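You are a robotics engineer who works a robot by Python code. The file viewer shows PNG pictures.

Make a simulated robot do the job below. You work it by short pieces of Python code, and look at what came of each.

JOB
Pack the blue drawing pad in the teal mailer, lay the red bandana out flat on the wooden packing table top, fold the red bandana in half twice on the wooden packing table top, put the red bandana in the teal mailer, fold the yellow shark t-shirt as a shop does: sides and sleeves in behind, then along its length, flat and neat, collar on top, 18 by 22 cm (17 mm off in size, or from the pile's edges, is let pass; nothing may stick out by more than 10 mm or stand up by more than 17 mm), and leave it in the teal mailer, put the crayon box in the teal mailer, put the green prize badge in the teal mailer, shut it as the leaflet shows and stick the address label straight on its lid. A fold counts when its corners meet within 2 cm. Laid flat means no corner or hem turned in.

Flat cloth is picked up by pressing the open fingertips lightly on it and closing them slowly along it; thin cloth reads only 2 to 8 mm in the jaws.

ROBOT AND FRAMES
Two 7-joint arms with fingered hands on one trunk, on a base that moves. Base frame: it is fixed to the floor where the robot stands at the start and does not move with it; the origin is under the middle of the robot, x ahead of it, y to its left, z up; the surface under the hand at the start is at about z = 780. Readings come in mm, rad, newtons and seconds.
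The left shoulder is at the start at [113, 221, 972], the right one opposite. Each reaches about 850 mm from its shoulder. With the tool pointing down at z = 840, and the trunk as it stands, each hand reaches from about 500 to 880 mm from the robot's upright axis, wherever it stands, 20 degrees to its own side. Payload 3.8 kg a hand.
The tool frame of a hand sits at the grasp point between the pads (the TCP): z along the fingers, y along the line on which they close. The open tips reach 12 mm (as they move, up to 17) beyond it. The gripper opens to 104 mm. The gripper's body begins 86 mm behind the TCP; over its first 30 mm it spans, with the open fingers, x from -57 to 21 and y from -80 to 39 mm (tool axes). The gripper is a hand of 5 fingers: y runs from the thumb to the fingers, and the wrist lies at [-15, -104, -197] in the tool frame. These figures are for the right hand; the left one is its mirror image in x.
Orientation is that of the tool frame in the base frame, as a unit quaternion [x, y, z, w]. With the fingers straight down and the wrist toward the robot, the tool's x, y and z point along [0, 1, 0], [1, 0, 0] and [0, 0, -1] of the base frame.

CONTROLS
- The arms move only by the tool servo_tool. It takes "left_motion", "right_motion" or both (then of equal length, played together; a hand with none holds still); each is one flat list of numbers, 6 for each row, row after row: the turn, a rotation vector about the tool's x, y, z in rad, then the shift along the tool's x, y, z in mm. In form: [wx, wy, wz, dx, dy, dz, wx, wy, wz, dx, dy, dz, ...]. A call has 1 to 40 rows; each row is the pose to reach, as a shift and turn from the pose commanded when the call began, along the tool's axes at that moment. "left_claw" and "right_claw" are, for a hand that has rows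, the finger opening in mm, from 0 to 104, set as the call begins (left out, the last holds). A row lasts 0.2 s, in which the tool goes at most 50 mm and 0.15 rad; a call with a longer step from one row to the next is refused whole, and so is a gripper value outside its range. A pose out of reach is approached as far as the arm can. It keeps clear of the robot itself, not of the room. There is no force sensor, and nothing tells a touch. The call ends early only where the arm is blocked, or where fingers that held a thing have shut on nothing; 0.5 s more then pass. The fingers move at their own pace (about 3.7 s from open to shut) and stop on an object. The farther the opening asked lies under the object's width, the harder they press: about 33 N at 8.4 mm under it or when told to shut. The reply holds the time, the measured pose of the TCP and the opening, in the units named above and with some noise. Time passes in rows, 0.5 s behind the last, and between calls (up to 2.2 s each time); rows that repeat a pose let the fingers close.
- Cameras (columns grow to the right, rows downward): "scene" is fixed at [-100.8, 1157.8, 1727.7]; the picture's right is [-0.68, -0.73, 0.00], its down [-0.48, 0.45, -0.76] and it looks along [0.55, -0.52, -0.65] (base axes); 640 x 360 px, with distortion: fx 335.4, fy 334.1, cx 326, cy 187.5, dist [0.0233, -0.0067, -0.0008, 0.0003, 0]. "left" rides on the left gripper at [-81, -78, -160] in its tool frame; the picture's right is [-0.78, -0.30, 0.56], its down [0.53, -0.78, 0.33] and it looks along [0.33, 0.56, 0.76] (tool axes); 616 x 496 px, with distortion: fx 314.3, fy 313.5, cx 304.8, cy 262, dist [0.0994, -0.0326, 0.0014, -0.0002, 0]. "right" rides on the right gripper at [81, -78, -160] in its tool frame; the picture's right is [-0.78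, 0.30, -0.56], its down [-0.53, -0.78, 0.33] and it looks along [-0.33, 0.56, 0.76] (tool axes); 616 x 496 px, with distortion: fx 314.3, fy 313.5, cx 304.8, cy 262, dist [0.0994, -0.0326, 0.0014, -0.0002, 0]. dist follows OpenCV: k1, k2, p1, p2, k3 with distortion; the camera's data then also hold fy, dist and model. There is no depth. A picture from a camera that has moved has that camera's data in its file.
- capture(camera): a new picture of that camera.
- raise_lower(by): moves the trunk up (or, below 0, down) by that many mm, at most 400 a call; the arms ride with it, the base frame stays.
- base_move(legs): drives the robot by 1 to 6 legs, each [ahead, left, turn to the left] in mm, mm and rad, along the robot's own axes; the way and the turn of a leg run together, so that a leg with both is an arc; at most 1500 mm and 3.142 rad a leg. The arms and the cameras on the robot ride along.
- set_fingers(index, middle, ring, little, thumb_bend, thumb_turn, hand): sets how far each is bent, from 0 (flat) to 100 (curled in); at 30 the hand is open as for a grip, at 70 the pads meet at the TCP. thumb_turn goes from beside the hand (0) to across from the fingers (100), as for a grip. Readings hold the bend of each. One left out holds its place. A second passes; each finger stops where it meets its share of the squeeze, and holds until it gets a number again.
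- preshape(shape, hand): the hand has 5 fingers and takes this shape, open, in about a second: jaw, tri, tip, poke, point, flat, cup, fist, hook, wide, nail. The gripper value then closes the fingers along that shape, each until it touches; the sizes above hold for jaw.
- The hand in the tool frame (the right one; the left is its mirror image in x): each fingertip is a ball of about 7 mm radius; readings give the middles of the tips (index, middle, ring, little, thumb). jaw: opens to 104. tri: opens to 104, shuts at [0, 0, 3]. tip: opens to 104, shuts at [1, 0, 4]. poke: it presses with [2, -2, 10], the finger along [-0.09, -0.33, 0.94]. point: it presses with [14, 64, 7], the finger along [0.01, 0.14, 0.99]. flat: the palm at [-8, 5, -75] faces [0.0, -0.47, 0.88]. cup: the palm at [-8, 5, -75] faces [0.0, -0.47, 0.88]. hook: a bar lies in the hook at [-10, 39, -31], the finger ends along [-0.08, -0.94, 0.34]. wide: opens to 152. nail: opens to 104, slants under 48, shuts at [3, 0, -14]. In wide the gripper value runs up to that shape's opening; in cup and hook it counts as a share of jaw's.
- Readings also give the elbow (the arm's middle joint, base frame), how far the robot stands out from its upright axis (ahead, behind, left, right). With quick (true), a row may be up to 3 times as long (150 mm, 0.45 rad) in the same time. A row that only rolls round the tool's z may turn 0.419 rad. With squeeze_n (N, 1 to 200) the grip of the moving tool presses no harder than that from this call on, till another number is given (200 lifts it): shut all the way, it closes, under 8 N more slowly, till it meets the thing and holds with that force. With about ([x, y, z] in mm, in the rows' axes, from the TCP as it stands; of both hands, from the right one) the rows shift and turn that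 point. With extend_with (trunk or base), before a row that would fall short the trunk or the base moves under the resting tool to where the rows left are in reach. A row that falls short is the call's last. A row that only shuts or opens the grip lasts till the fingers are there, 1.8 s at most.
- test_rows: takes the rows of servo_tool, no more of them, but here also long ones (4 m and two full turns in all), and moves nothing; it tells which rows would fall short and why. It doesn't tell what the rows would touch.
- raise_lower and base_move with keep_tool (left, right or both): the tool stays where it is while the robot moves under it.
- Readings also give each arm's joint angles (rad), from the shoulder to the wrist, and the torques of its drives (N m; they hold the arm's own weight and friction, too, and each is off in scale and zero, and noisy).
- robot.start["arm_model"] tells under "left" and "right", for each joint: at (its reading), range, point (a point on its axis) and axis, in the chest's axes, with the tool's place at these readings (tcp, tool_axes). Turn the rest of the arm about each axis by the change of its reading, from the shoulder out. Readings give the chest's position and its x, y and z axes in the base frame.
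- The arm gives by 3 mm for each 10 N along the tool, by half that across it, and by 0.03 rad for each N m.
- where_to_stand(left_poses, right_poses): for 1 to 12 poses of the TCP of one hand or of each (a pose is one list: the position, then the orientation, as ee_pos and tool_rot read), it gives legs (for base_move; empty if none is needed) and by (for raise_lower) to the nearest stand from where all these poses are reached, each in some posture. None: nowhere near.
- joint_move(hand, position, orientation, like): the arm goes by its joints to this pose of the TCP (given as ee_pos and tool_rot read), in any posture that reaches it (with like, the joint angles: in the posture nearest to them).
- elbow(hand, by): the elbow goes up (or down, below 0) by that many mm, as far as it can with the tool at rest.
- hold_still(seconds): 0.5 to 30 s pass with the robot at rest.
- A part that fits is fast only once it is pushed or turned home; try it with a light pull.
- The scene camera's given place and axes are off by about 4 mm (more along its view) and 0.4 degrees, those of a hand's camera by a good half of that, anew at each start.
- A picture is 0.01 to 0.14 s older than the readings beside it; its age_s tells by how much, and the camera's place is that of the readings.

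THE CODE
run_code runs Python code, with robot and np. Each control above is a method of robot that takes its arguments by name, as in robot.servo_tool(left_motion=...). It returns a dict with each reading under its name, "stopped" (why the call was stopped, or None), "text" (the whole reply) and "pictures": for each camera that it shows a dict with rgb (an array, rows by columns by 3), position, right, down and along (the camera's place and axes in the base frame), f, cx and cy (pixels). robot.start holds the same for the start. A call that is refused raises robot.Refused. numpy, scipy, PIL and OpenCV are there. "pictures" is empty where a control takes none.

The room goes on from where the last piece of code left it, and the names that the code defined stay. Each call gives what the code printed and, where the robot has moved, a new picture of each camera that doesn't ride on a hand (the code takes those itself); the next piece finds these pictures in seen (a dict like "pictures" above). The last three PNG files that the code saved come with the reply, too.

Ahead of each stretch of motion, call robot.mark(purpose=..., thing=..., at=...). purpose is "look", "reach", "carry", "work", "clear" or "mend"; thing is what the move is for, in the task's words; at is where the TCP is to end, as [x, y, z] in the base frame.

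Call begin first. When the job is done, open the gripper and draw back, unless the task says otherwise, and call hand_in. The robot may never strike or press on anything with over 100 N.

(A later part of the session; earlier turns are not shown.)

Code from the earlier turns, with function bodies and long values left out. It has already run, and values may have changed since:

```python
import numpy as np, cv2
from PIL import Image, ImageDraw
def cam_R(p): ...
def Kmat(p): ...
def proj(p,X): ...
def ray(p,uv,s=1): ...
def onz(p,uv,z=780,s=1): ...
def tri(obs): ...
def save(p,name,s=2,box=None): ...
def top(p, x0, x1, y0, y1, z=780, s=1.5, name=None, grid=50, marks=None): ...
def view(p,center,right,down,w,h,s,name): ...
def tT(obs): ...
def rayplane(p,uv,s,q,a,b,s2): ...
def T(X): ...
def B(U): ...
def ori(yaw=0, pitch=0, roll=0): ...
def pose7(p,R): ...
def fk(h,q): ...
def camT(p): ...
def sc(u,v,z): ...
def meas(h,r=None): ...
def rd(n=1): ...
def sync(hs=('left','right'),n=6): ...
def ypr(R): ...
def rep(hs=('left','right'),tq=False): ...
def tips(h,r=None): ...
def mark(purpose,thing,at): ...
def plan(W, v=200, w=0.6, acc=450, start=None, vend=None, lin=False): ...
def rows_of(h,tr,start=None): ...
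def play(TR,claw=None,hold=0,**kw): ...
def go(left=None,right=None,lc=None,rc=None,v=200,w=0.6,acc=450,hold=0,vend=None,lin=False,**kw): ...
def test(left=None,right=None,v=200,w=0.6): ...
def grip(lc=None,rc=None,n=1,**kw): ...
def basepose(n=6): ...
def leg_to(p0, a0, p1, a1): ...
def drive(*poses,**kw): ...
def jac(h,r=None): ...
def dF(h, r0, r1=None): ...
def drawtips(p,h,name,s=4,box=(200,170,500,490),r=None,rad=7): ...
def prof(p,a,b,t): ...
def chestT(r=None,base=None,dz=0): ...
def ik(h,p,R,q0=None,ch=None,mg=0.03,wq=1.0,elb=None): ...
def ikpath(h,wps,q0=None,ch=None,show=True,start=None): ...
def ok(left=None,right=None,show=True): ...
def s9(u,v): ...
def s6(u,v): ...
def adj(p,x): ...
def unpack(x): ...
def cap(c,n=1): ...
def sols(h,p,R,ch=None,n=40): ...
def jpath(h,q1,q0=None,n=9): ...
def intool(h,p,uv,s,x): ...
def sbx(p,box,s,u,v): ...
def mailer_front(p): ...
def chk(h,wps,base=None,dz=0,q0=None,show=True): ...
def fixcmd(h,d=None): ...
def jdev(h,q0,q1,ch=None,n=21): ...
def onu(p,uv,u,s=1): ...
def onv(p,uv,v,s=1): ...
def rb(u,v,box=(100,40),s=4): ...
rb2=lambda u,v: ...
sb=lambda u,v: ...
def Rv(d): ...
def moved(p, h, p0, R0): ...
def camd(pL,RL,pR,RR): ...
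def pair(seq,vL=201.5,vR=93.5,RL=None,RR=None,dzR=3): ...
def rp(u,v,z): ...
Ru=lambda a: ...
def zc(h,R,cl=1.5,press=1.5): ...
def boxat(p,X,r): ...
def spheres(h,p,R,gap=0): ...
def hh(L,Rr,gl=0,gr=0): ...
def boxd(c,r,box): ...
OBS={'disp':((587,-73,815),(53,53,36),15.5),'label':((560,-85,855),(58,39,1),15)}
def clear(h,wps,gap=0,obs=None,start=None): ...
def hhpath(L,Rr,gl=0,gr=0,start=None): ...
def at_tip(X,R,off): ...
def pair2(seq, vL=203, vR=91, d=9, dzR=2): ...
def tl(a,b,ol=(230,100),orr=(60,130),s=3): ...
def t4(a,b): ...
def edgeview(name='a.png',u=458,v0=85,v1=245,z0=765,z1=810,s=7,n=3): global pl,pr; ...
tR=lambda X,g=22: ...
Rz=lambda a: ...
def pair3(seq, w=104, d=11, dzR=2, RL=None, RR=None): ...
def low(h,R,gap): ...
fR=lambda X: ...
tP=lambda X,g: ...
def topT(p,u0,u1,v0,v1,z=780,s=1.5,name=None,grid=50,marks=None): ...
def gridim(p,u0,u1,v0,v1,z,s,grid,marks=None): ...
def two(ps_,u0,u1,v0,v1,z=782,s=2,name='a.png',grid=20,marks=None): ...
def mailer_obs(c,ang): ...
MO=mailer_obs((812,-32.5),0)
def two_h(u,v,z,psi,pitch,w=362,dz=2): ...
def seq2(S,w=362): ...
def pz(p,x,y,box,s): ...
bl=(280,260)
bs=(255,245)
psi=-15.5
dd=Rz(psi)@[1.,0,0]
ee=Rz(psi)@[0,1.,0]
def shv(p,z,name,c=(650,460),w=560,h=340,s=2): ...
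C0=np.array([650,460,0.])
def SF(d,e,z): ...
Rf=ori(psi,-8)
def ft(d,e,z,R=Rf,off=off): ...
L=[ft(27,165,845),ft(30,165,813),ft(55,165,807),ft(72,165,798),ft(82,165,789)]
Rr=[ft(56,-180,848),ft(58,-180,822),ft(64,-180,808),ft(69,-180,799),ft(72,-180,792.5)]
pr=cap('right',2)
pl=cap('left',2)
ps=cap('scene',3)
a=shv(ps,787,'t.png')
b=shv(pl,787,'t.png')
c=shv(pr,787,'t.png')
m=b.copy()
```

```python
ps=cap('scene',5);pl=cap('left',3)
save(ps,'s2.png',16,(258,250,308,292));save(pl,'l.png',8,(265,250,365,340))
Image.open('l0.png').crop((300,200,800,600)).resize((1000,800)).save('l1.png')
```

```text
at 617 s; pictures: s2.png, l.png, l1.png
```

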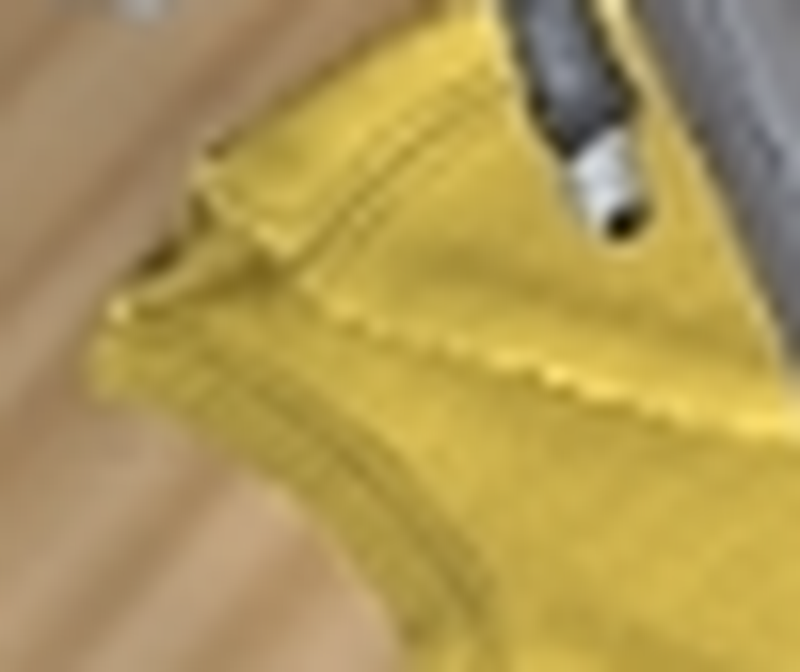

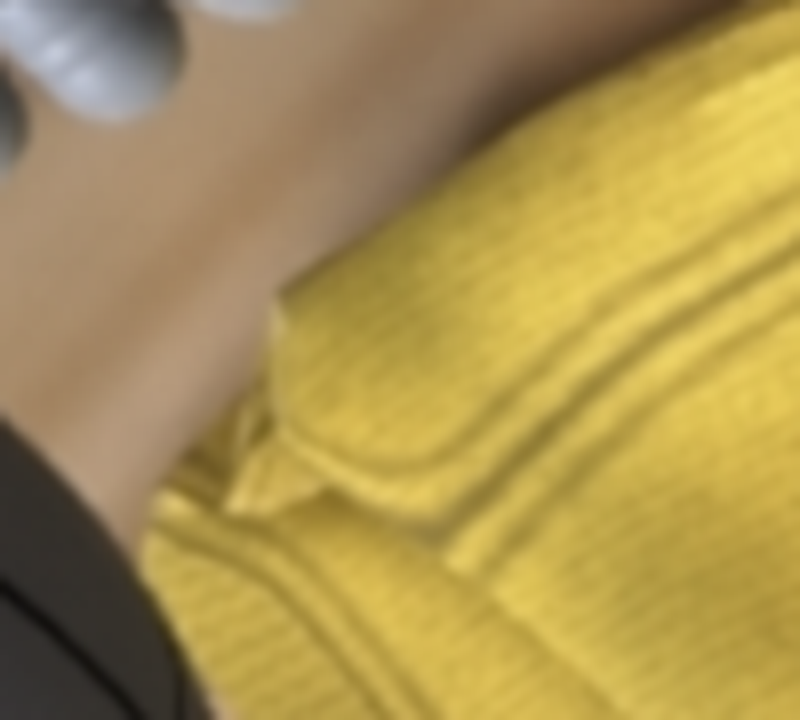

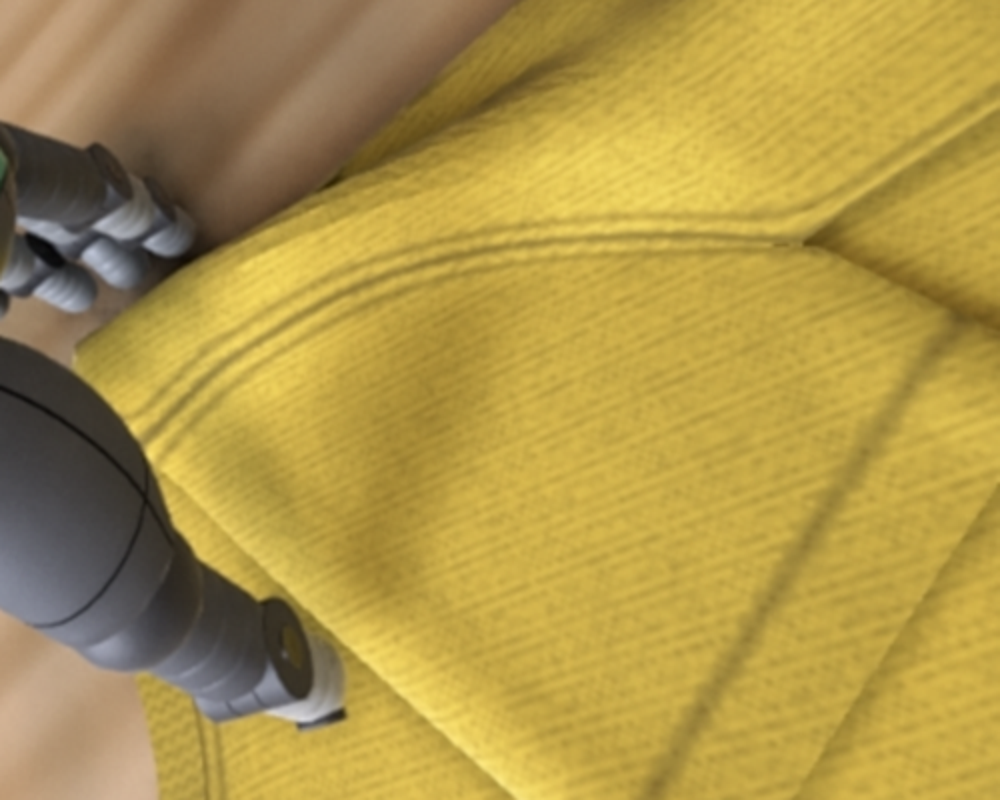

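```python
def toS(X): X=np.asarray(X,float);q=X-C0;return np.round([q@dd,q@ee,X[2]],1)
bl=(265,250);bs=(258,250)
for nm,a,b in [('B',(278,298),(198,172)),('seam',(447,560),(298,285)),('neckA',(165,495),(118,310)),('neckpt',(143,548),(92,368)),('Z',(230,510),(175,275))]:
    X,e=tT([pz(pl,*a,bl,8),pz(ps,*b,bs,16)]);print(nm,toS(X),e)
for z in (785,795,805):
    print(z,[toS(T(onz(pl,(265+x/8,250+y/8),z,1)))[:2].tolist() for x,y in [(278,298),(520,125),(800,0),(447,560),(165,495),(240,400)]])
    print(z,'scene',[toS(T(onz(ps,(258+x/16,250+y/16),z,1)))[:2].tolist() for x,y in [(198,172),(440,10),(298,285),(118,310)]])
print(toS(camT(pl)['position']) if isinstance(camT(pl),dict) else camT(pl), toS(camT(ps)['position']))
for p in (-15,-25,-35,-45):
    for b in ((-75,517,-10),(0,517,-10),(60,517,-10),(120,517,-10)):
        print(p,b,round(chk('left',[(SF(60,185,830),ori(psi,0)),(SF(55,185,800),ori(psi,p)),(SF(95,185,810),ori(psi,p))],base=b,show=False)[1]),end='; ')
    print()
```

```text
B [ 54.5 189.  812.7] [1.6, 1.6]
seam [ 24.7 188.1 801.5] [1.7, 1.7]
neckA [ 47.9 217.  799.5] [2.0, 2.0]
neckpt [ 46.6 226.6 791. ] [2.7, 2.7]
Z [ 40.1 206.3 807.4] [1.0, 1.0]
785 [[69.1, 202.6], [70.5, 166.5], [64.6, 132.2], [31.5, 196.2], [55.9, 226.2], [60.9, 212.3]]
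785 scene [[71.1, 178.2], [67.9, 113.7], [33.2, 181.4], [55.0, 211.8]]
795 [[64.5, 197.9], [65.8, 163.2], [60.1, 130.3], [28.4, 191.8], [51.8, 220.5], [56.5, 207.2]]
795 scene [[64.4, 182.1], [61.2, 118.3], [26.9, 185.3], [48.5, 215.4]]
805 [[59.8, 193.3], [61.0, 160.0], [55.6, 128.5], [25.2, 187.3], [47.6, 214.9], [52.2, 202.1]]
805 scene [[57.7, 186.0], [54.6, 122.8], [20.6, 189.1], [42.0, 218.9]]
[ -46.2   86.7 1032.3] [-559.3  543.9 1728.1]
-15 (-75, 517, -10) 44; -15 (0, 517, -10) 0; -15 (60, 517, -10) 0; -15 (120, 517, -10) 0; 
-25 (-75, 517, -10) 75; -25 (0, 517, -10) 16; -25 (60, 517, -10) 0; -25 (120, 517, -10) 0; 
-35 (-75, 517, -10) 106; -35 (0, 517, -10) 46; -35 (60, 517, -10) 0; -35 (120, 517, -10) 0; 
-45 (-75, 517, -10) 137; -45 (0, 517, -10) 77; -45 (60, 517, -10) 29; -45 (120, 517, -10) 0;
at 617 s; pictures: none, as the robot has not moved
```

```python
L=[ft(25,204,835),ft(17,206,812),ft(18,206,795),ft(32,204,794.5),ft(47,202,794)]
print(ok(L))
mark('mend','yellow shark t-shirt',L[-1][0])
go(L,v=70)
rep()
pl=cap('left',1);save(pl,'l.png',4,(220,220,420,400))
print([toS(t) for t in tips('left')])
ps=cap('scene',2);save(ps,'s2.png',12,(250,240,315,295))
```

```text
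True
t=621.9 stop=None base [-74.9 517.5] -9.7 chest z 985.3
  left [692.9 658.8 805.6] err [-2.4  1.8  0.2] ypr [-15.6  -7.8  -0. ] dR 0.2 gap 93.0 elbow [337.2 846.5 953.1]
  right [608.1 285.5 864.1] err [0.4 0.6 0.7] ypr [-15.3  -7.8  -0.2] dR 0.3 gap 96.5 elbow [252.7 137.7 985. ]
[array([ 43.2, 197.6, 795.2]), array([ 44.1, 213.9, 794.5]), array([ 45.5, 229.8, 797.9]), array([ 46.6, 246.2, 816.8]), array([-69.2, 203.5, 811.8])]
at 623 s; pictures: scene, l.png, s2.png
```

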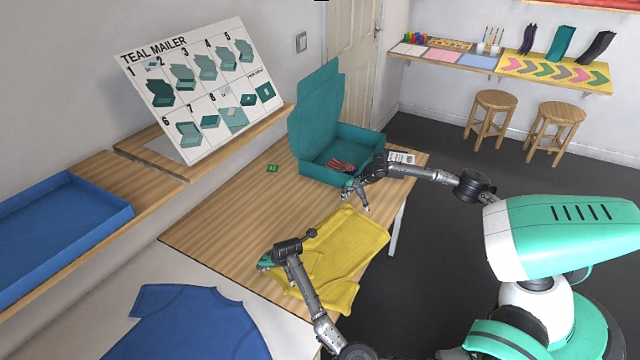

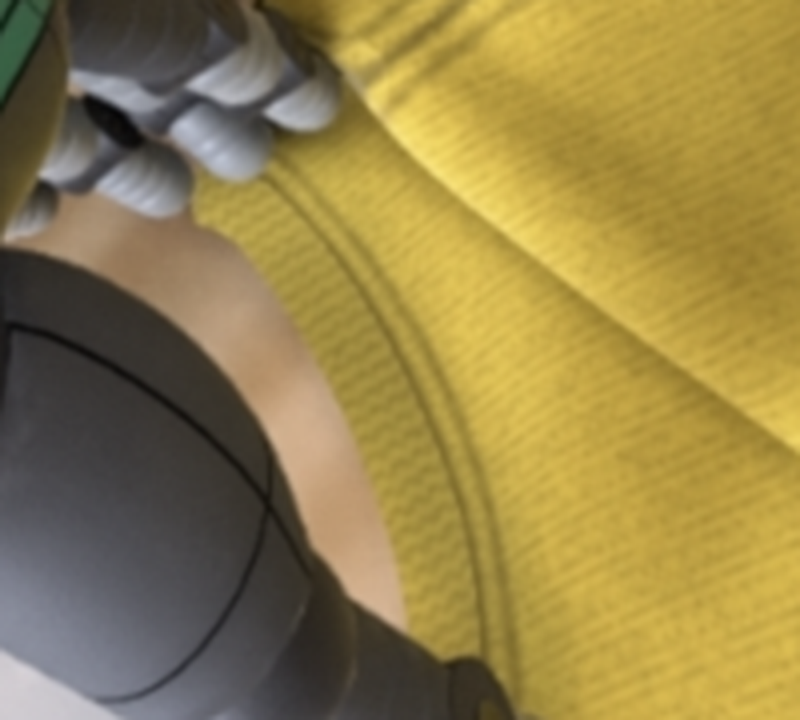

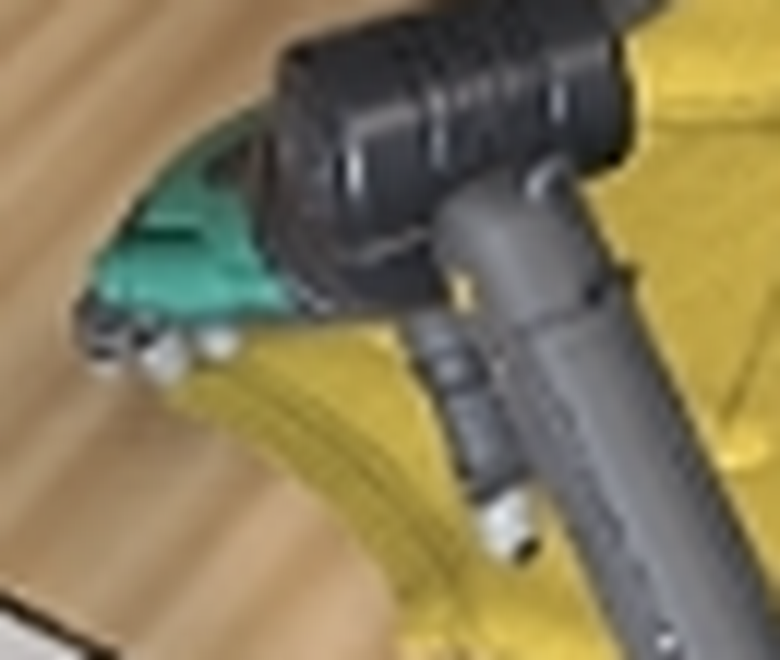

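```python
L=[ft(62,199,792),ft(74,196,789.5),ft(84,194,788.5)]
print(ok(L))
go(L,v=50)
rep()
pl=cap('left',1);save(pl,'l0.png',4,(220,170,420,350))
mark('clear','yellow shark t-shirt',ft(70,190,850)[0])
go([ft(83,200,805),ft(78,200,825),ft(60,185,852)],v=90)
pl=cap('left',2); ps=cap('scene',3)
a=shv(ps,787,'t.png');b=shv(pl,787,'t.png')
Image.fromarray(np.hstack([a[:,:600],b[:,:600]])).save('a.png');save(ps,'s2.png',12,(250,240,315,295));Image.open('l0.png').save('l0.png')
```

```text
True
t=626.7 stop=None base [-75.  517.5] -9.7 chest z 985.3
  left [726.4 640.8 800.1] err [-2.5  1.3  0.2] ypr [-15.6  -7.8  -0. ] dR 0.2 gap 93.0 elbow [355.3 801.  957.1]
  right [608.1 285.3 864. ] err [0.4 0.4 0.6] ypr [-15.3  -7.9  -0.2] dR 0.2 gap 96.5 elbow [252.7 137.7 985. ]
at 630 s; pictures: scene, a.png, s2.png, l0.png
```

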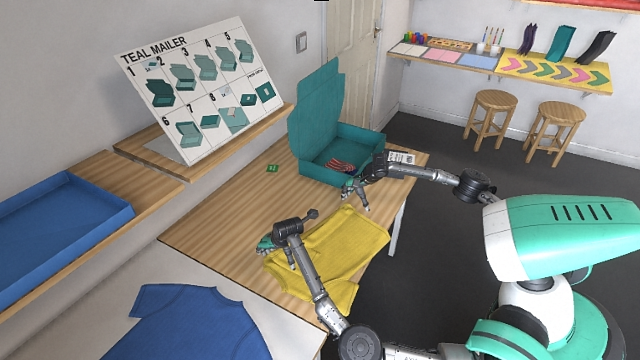

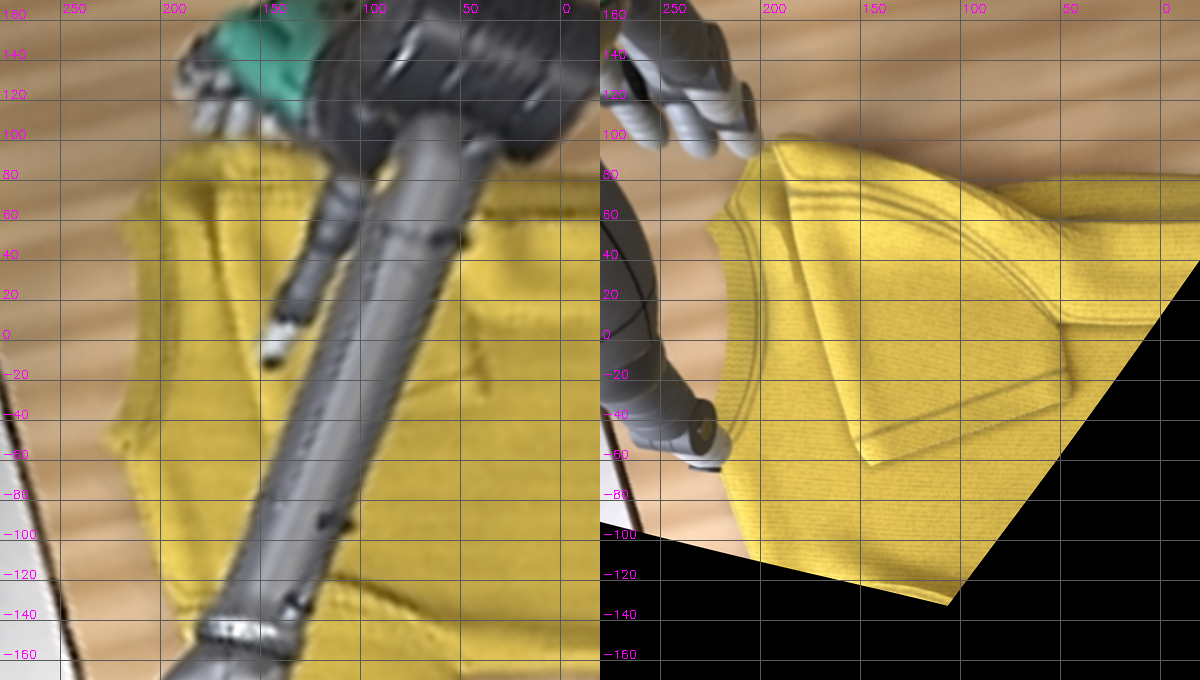

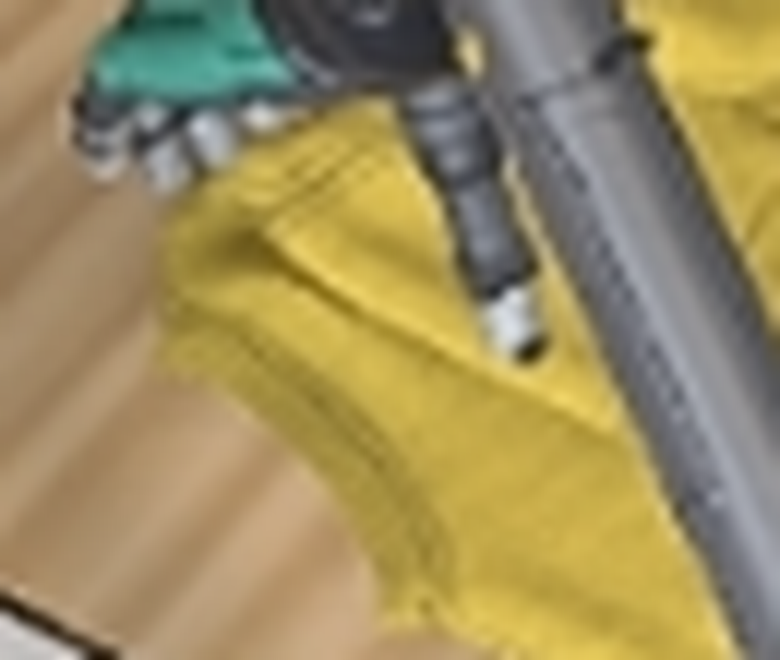

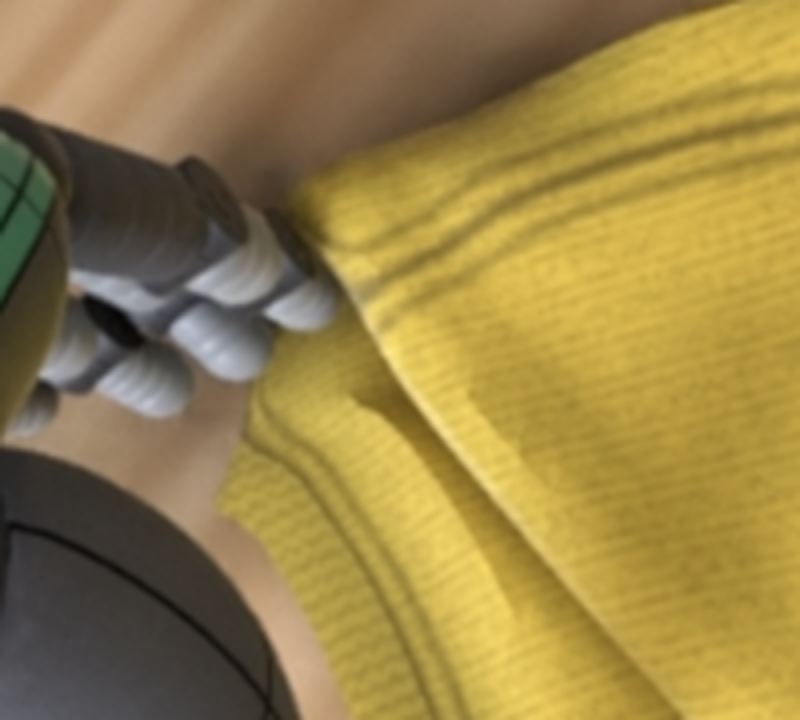

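```python
WL2=[((420,618,775),ori(-8,60)),((462,607,787),ori(-8,60)),((570,585,900),ori(-12,20)),((715,547,810),ori(psi,-10))]
WR2=[((420,325,765),ori(-8,60)),((462,315,790),ori(-8,60)),((490,307,830),ori(-12,20)),((545,293,810),ori(psi,-12))]
res=[]
for bu in (-130,-110,-90,-70):
  for bv in (330,400,470,540,610):
    for ba in (-10,0,10):
        b=(bu,bv,ba);e=[chk('left',WL2[:2],base=b,show=False)[1],chk('left',WL2[2:],base=b,show=False)[1],chk('right',WR2,base=b,show=False)[1]]
        res.append((max(e),b,e))
res.sort(key=lambda x:x[0])
for x in res[:10]:print(x)
```

```text
(0.0, (-90, 330, -10), [0.0, 0.0, 0.0])
(0.0, (-70, 330, 0), [0.0, 0.0, 0.0])
(0.1, (-110, 330, -10), [0.0, 0.1, 0.0])
(0.1, (-70, 610, -10), [0.0, 0.1, 0.0])
(0.4, (-70, 330, -10), [0.4, 0.0, 0.0])
(5.0, (-110, 400, -10), [5.0, 0.1, 0.0])
(7.2, (-90, 330, 0), [0.0, 7.2, 0.0])
(7.9, (-90, 400, 0), [0.0, 7.9, 0.0])
(9.5, (-130, 400, -10), [0.0, 9.5, 0.0])
(9.6, (-110, 540, -10), [2.9, 9.6, 0.0])
at 630 s; pictures: none, as the robot has not moved
```

```python
mark('reach','yellow shark t-shirt',(400,625,800))
drive((-98,338,-10))
rep()
L=[((600,520,880),ori(-12,15)),((470,600,860),ori(-10,45)),((398,625,810),ori(-8,58))]
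Rr=[((530,170,890),ori(-12,15)),((440,270,865),ori(-10,45)),((398,330,810),ori(-8,58))]
print(ok(L,Rr),hhpath(L,Rr,60,60),clear('right',Rr,gap=90,obs={**OBS,**MO}))
```

```text
t=633.8 stop=None base [-99.6 342.7] -10.3 chest z 985.4
  left [677.2 452.5 863.4] err [0. 0. 0.] ypr [-15.9  -7.7   0. ] dR 0.0 gap 93.0 elbow [327.7 635.5 977. ]
  right [581.8 100.2 864.1] err [0. 0. 0.] ypr [-15.8  -7.9  -0.1] dR 0.0 gap 96.5 elbow [226.1 -44.9 984.9]
13 rows: left hand would fall short: row 10, 11, 12, 13 (row 10: joint 4 at its end (1 is at the shoulder); short by 31.0 mm and 0.087 rad; the last pose is in reach with the trunk moved by 50.0 mm; with extend_with the robot looks for a place from which the rows are in reach)
left 
False (84.5, (0, 0)) {'disp': (62, 24), 'label': (83, 24), 'front': (39, 13), 'back': (294, 14), 'wl': (56, 13), 'wr': (258, 25)}
at 636 s; pictures: scene
```

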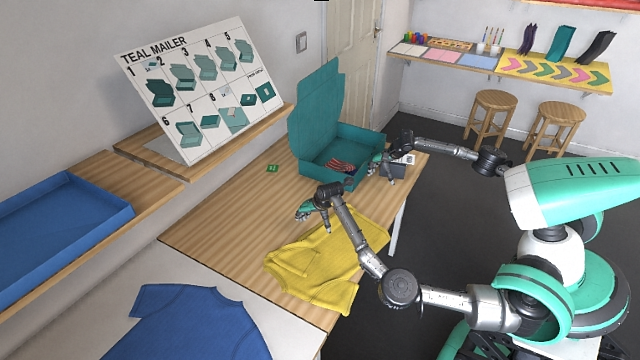

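```python
ps=cap('scene',5);pl=cap('left',2)
shv(ps,785,'a.png',h=560,w=560,s=1.7)
save(ps,'s.png',9,(310,255,400,335))
save(pl,'l.png',1.5)
for z in (790,770,750):
  for u in (405,415,425):
    print((u,z),[round(chk('left',[((u,620,z),ori(y,p))],show=False)[1]) for y,p in ((-8,58),(-15,58),(0,58),(-8,45))],end=' ')
  print()
```

```text
(405, 790) [10, 0, 24, 31] (415, 790) [5, 0, 19, 26] (425, 790) [0, 0, 14, 20] 
(405, 770) [0, 0, 12, 22] (415, 770) [0, 0, 7, 16] (425, 770) [0, 0, 2, 11] 
(405, 750) [0, 0, 0, 11] (415, 750) [0, 0, 0, 6] (425, 750) [0, 0, 0, 1]
at 639 s; pictures: a.png, s.png, l.png
```

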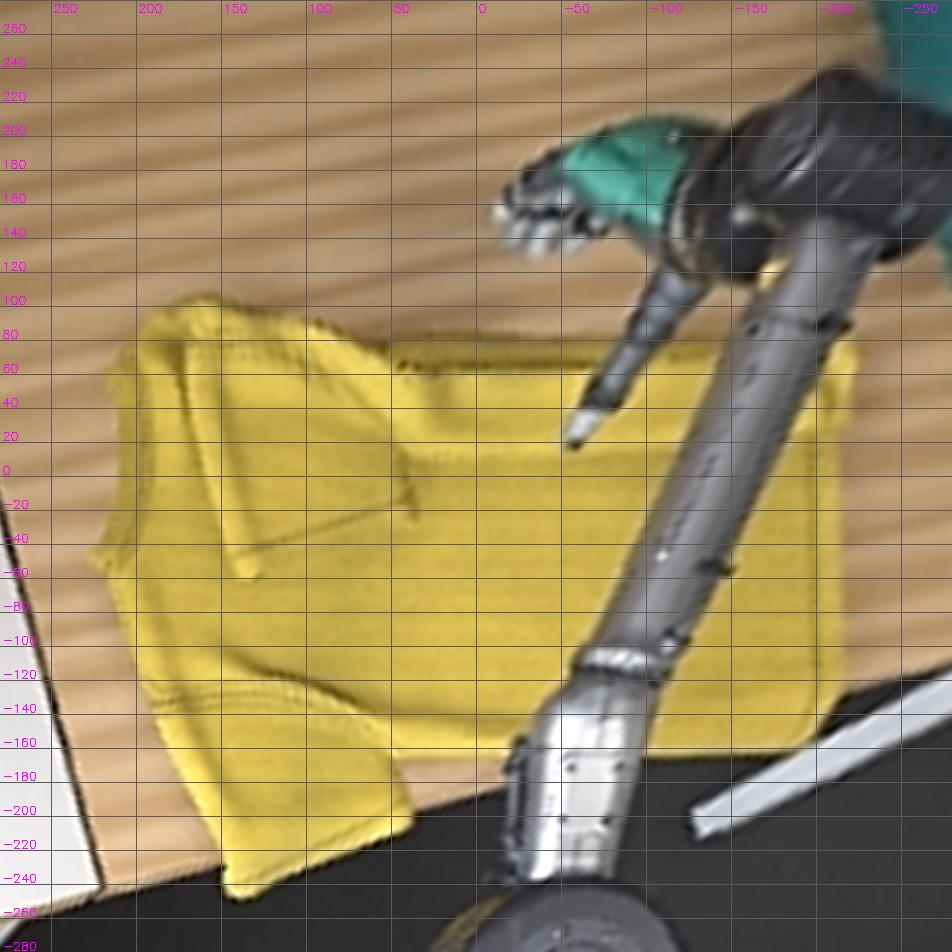

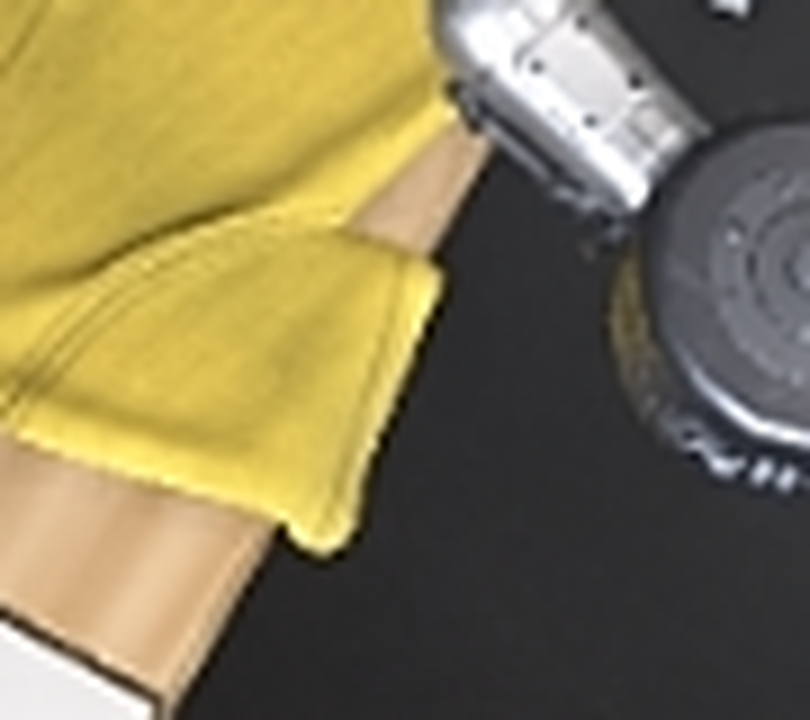

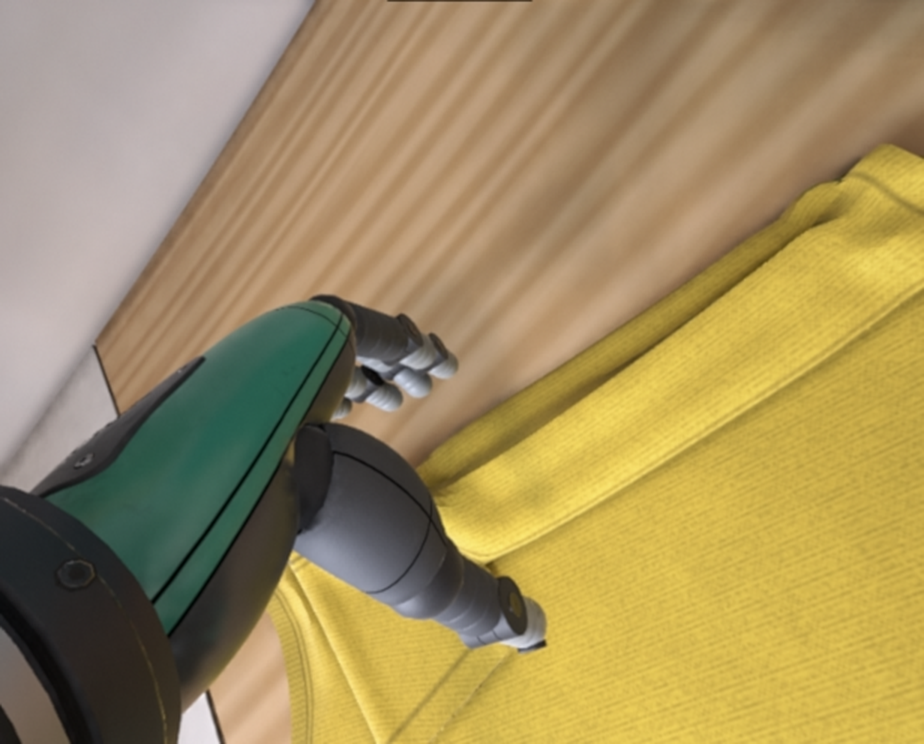

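```python
L=[((600,530,880),ori(-14,15)),((480,610,865),ori(-15,45)),((432,620,830),ori(-15,58)),((422,618,780),ori(-14,60))]
Rr=[((530,170,890),ori(-14,15)),((440,280,865),ori(-14,45)),((398,325,825),ori(-14,58)),((395,330,775),ori(-14,60))]
print(ok(L,Rr),hhpath(L,Rr,60,60))
if ok(L,Rr,show=False):
    go(L,Rr,lc=46,rc=56,v=220)
    rep()
    pr=cap('right',2); pl=cap('left',2); ps=cap('scene',3)
    save(pr,'r.png',1.8);save(pl,'l.png',1.8)
```

```text
True (79.5, (0, 0))
t=646.1 stop=None base [-99.6 343.2] -10.3 chest z 985.6
  left [422.3 620.  779.4] err [ 0.3  2.  -0.6] ypr [-13.8  60.   -0.3] dR 0.4 gap 46.3 elbow [-111.4  624.4  744.2]
  right [394.8 331.8 775.4] err [-0.2  1.8  0.4] ypr [-13.9  60.   -0.2] dR 0.2 gap 56.6 elbow [189.4  41.2 783.9]
at 646 s; pictures: scene, r.png, l.png
```

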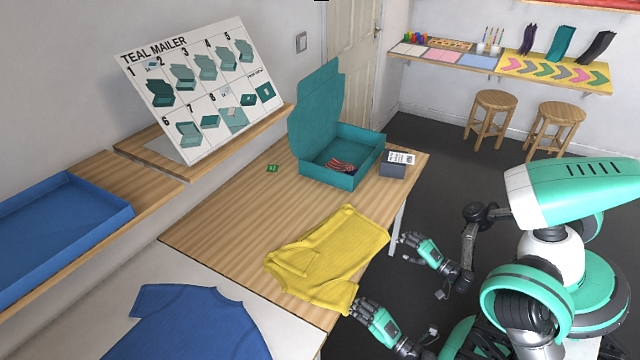

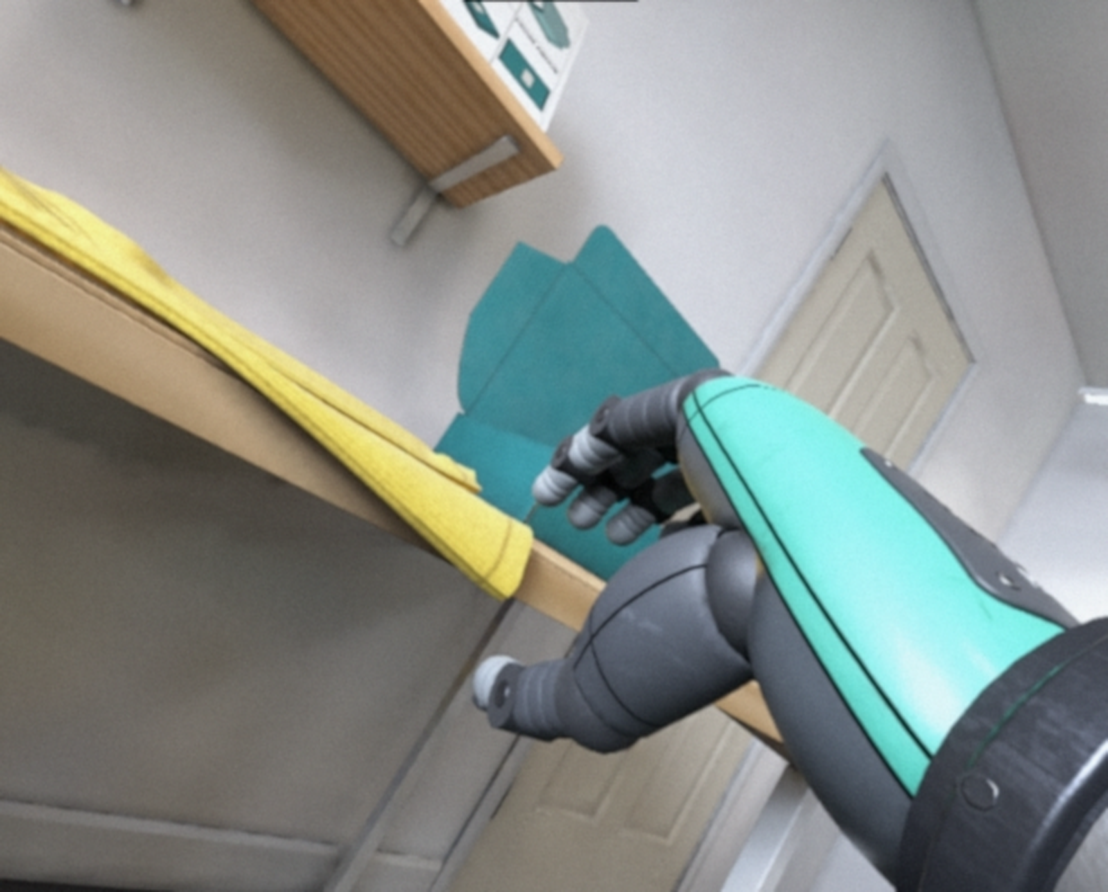

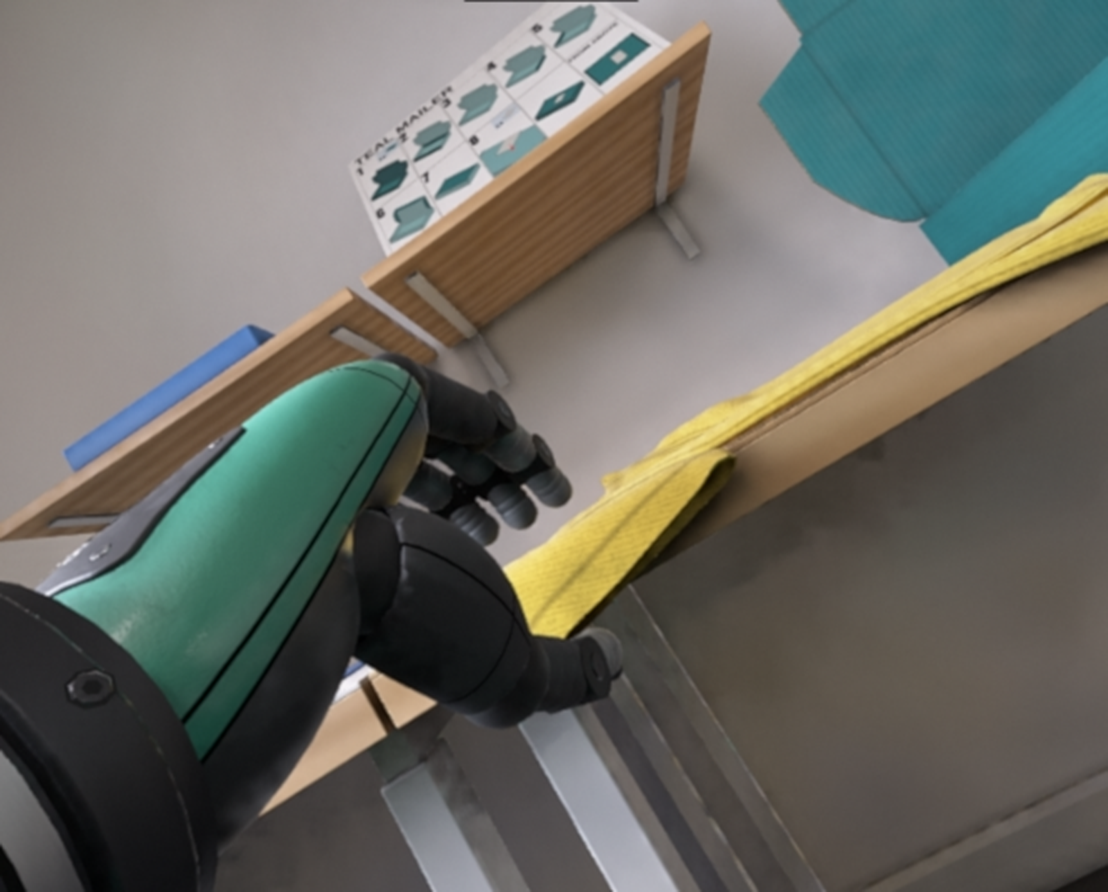

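```python
save(ps,'s.png',9,(330,220,410,325))
def side(p,n,u=455):
    view(camT(p),(u,470,780),(0,-1,0),(0,0,-1),500,130,2.4,'t.png');im=np.array(Image.open('t.png'))
    for z in range(720,841,10):
        y=int((780+65-z)*2.4);cv2.line(im,(0,y),(im.shape[1],y),(90,90,90),1);cv2.putText(im,str(z),(2,y-2),0,.35,(255,0,255))
    for v in range(240,721,20):
        x=int((720-v)*2.4);cv2.line(im,(x,0),(x,im.shape[0]),(90,90,90),1);cv2.putText(im,str(v),(x+2,12),0,.35,(255,0,255))
    return im
Image.fromarray(np.vstack([side(pl,'l'),side(pr,'r')])).save('a.png')
topT(ps,400,800,200,720,z=783,s=2,name='b.png',grid=20)
```

```text
at 646 s; pictures: t.png, a.png, b.png
```

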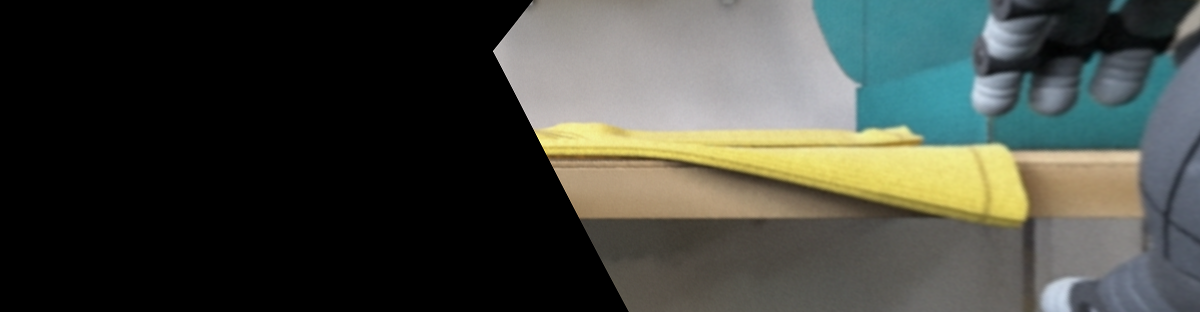

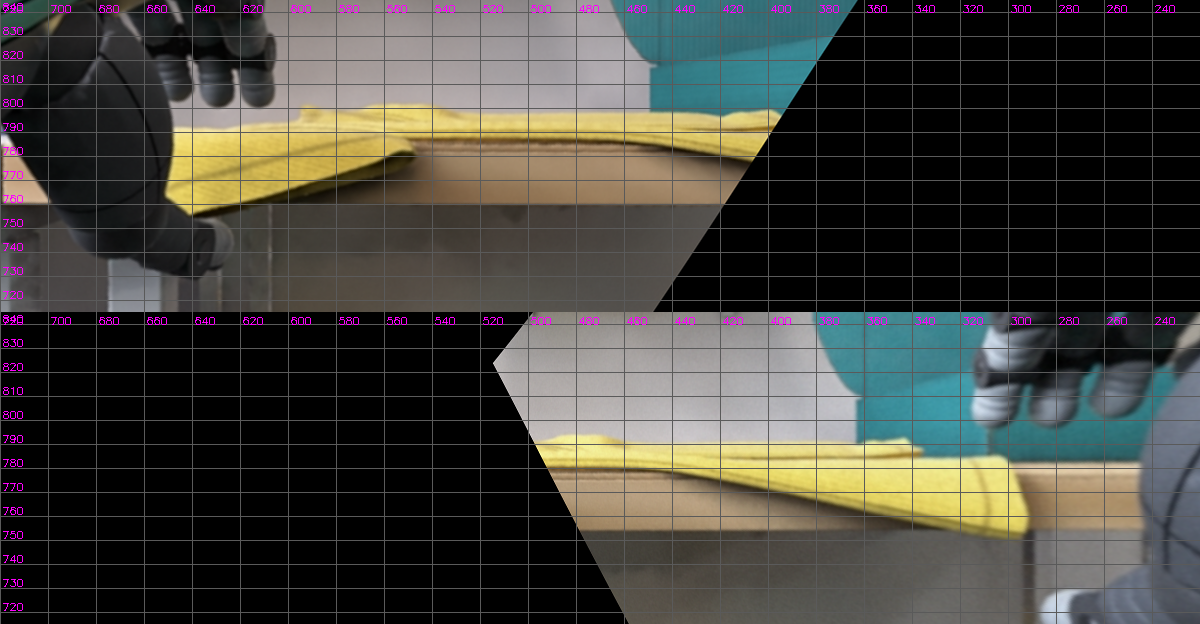

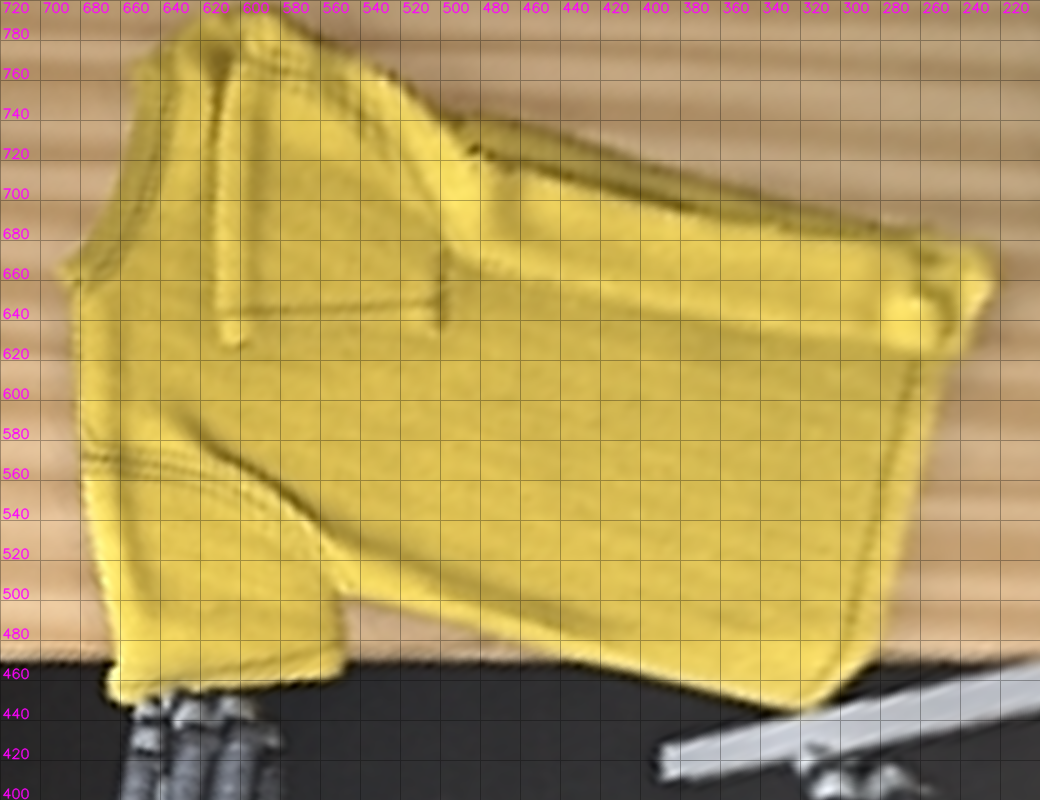

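```python
Rg=ori(-14,60)
def PL_(u,z,v=606): return ((u,v-2+(462-u)*0.25,z),Rg)
def PR_(u,z,v=316): return ((u,v-2+(462-u)*0.25,z),Rg)
L=[PL_(432,768),PL_(462,766),PL_(478,764),PL_(478,754.5)]
Rr=[PR_(420,768),PR_(450,767),PR_(470,767),PR_(481,767)]
L2=[PL_(458,754.5)];L3=[PL_(460,765),PL_(481,766)]
print(ok(L+L2+L3))
mark('reach','yellow shark t-shirt',L[-1][0])
go(L,Rr,lc=62,rc=68,v=70)
rep()
go(L2,v=50);rep()
go(L3,v=60);rep()
pr=cap('right',2); pl=cap('left',2); ps=cap('scene',2)
save(pr,'r.png',4,(180,230,400,430));save(pl,'l.png',4,(230,230,450,430))
topT(ps,400,800,200,720,z=783,s=1.6,name='b.png',grid=20)
print(np.round(tips('left')),np.round(tips('right')))
```

```text
True
t=648.2 stop=None base [-99.7 343.2] -10.3 chest z 985.1
  left [478.  601.6 756.6] err [0.  1.6 2.1] ypr [-13.9  60.3  -0.1] dR 0.3 gap 63.3 elbow [-62.  653.7 726.9]
  right [480.6 310.1 767.4] err [-0.4  0.8  0.4] ypr [-14.   60.1   0.1] dR 0.2 gap 68.6 elbow [172.   32.3 766.8]
t=649.4 stop=None base [-99.6 343.2] -10.3 chest z 985.1
  left [458.4 605.8 757.4] err [0.4 0.8 2.9] ypr [-13.9  60.4  -0.1] dR 0.4 gap 62.6 elbow [-79.6 635.4 727.8]
  right [480.3 309.8 767.5] err [-0.7  0.6  0.5] ypr [-14.   60.1   0.1] dR 0.2 gap 68.6 elbow [172.   32.3 766.8]
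t=650.9 stop=None base [-99.6 343.2] -10.3 chest z 985.6
  left [481.2 600.9 766.3] err [0.2 1.6 0.3] ypr [-13.9  59.9  -0.2] dR 0.2 gap 62.9 elbow [-59.  677.2 738.9]
  right [480.7 310.2 767.7] err [-0.3  1.   0.7] ypr [-13.9  60.1   0.1] dR 0.1 gap 68.6 elbow [170.9  32.7 766.9]
[[501. 589. 798.]
 [505. 607. 796.]
 [506. 623. 799.]
 [501. 641. 807.]
 [465. 605. 731.]] [[505. 310. 801.]
 [501. 293. 801.]
 [495. 278. 803.]
 [480. 267. 811.]
 [463. 315. 730.]]
at 651 s; pictures: scene, r.png, l.png, b.png
```

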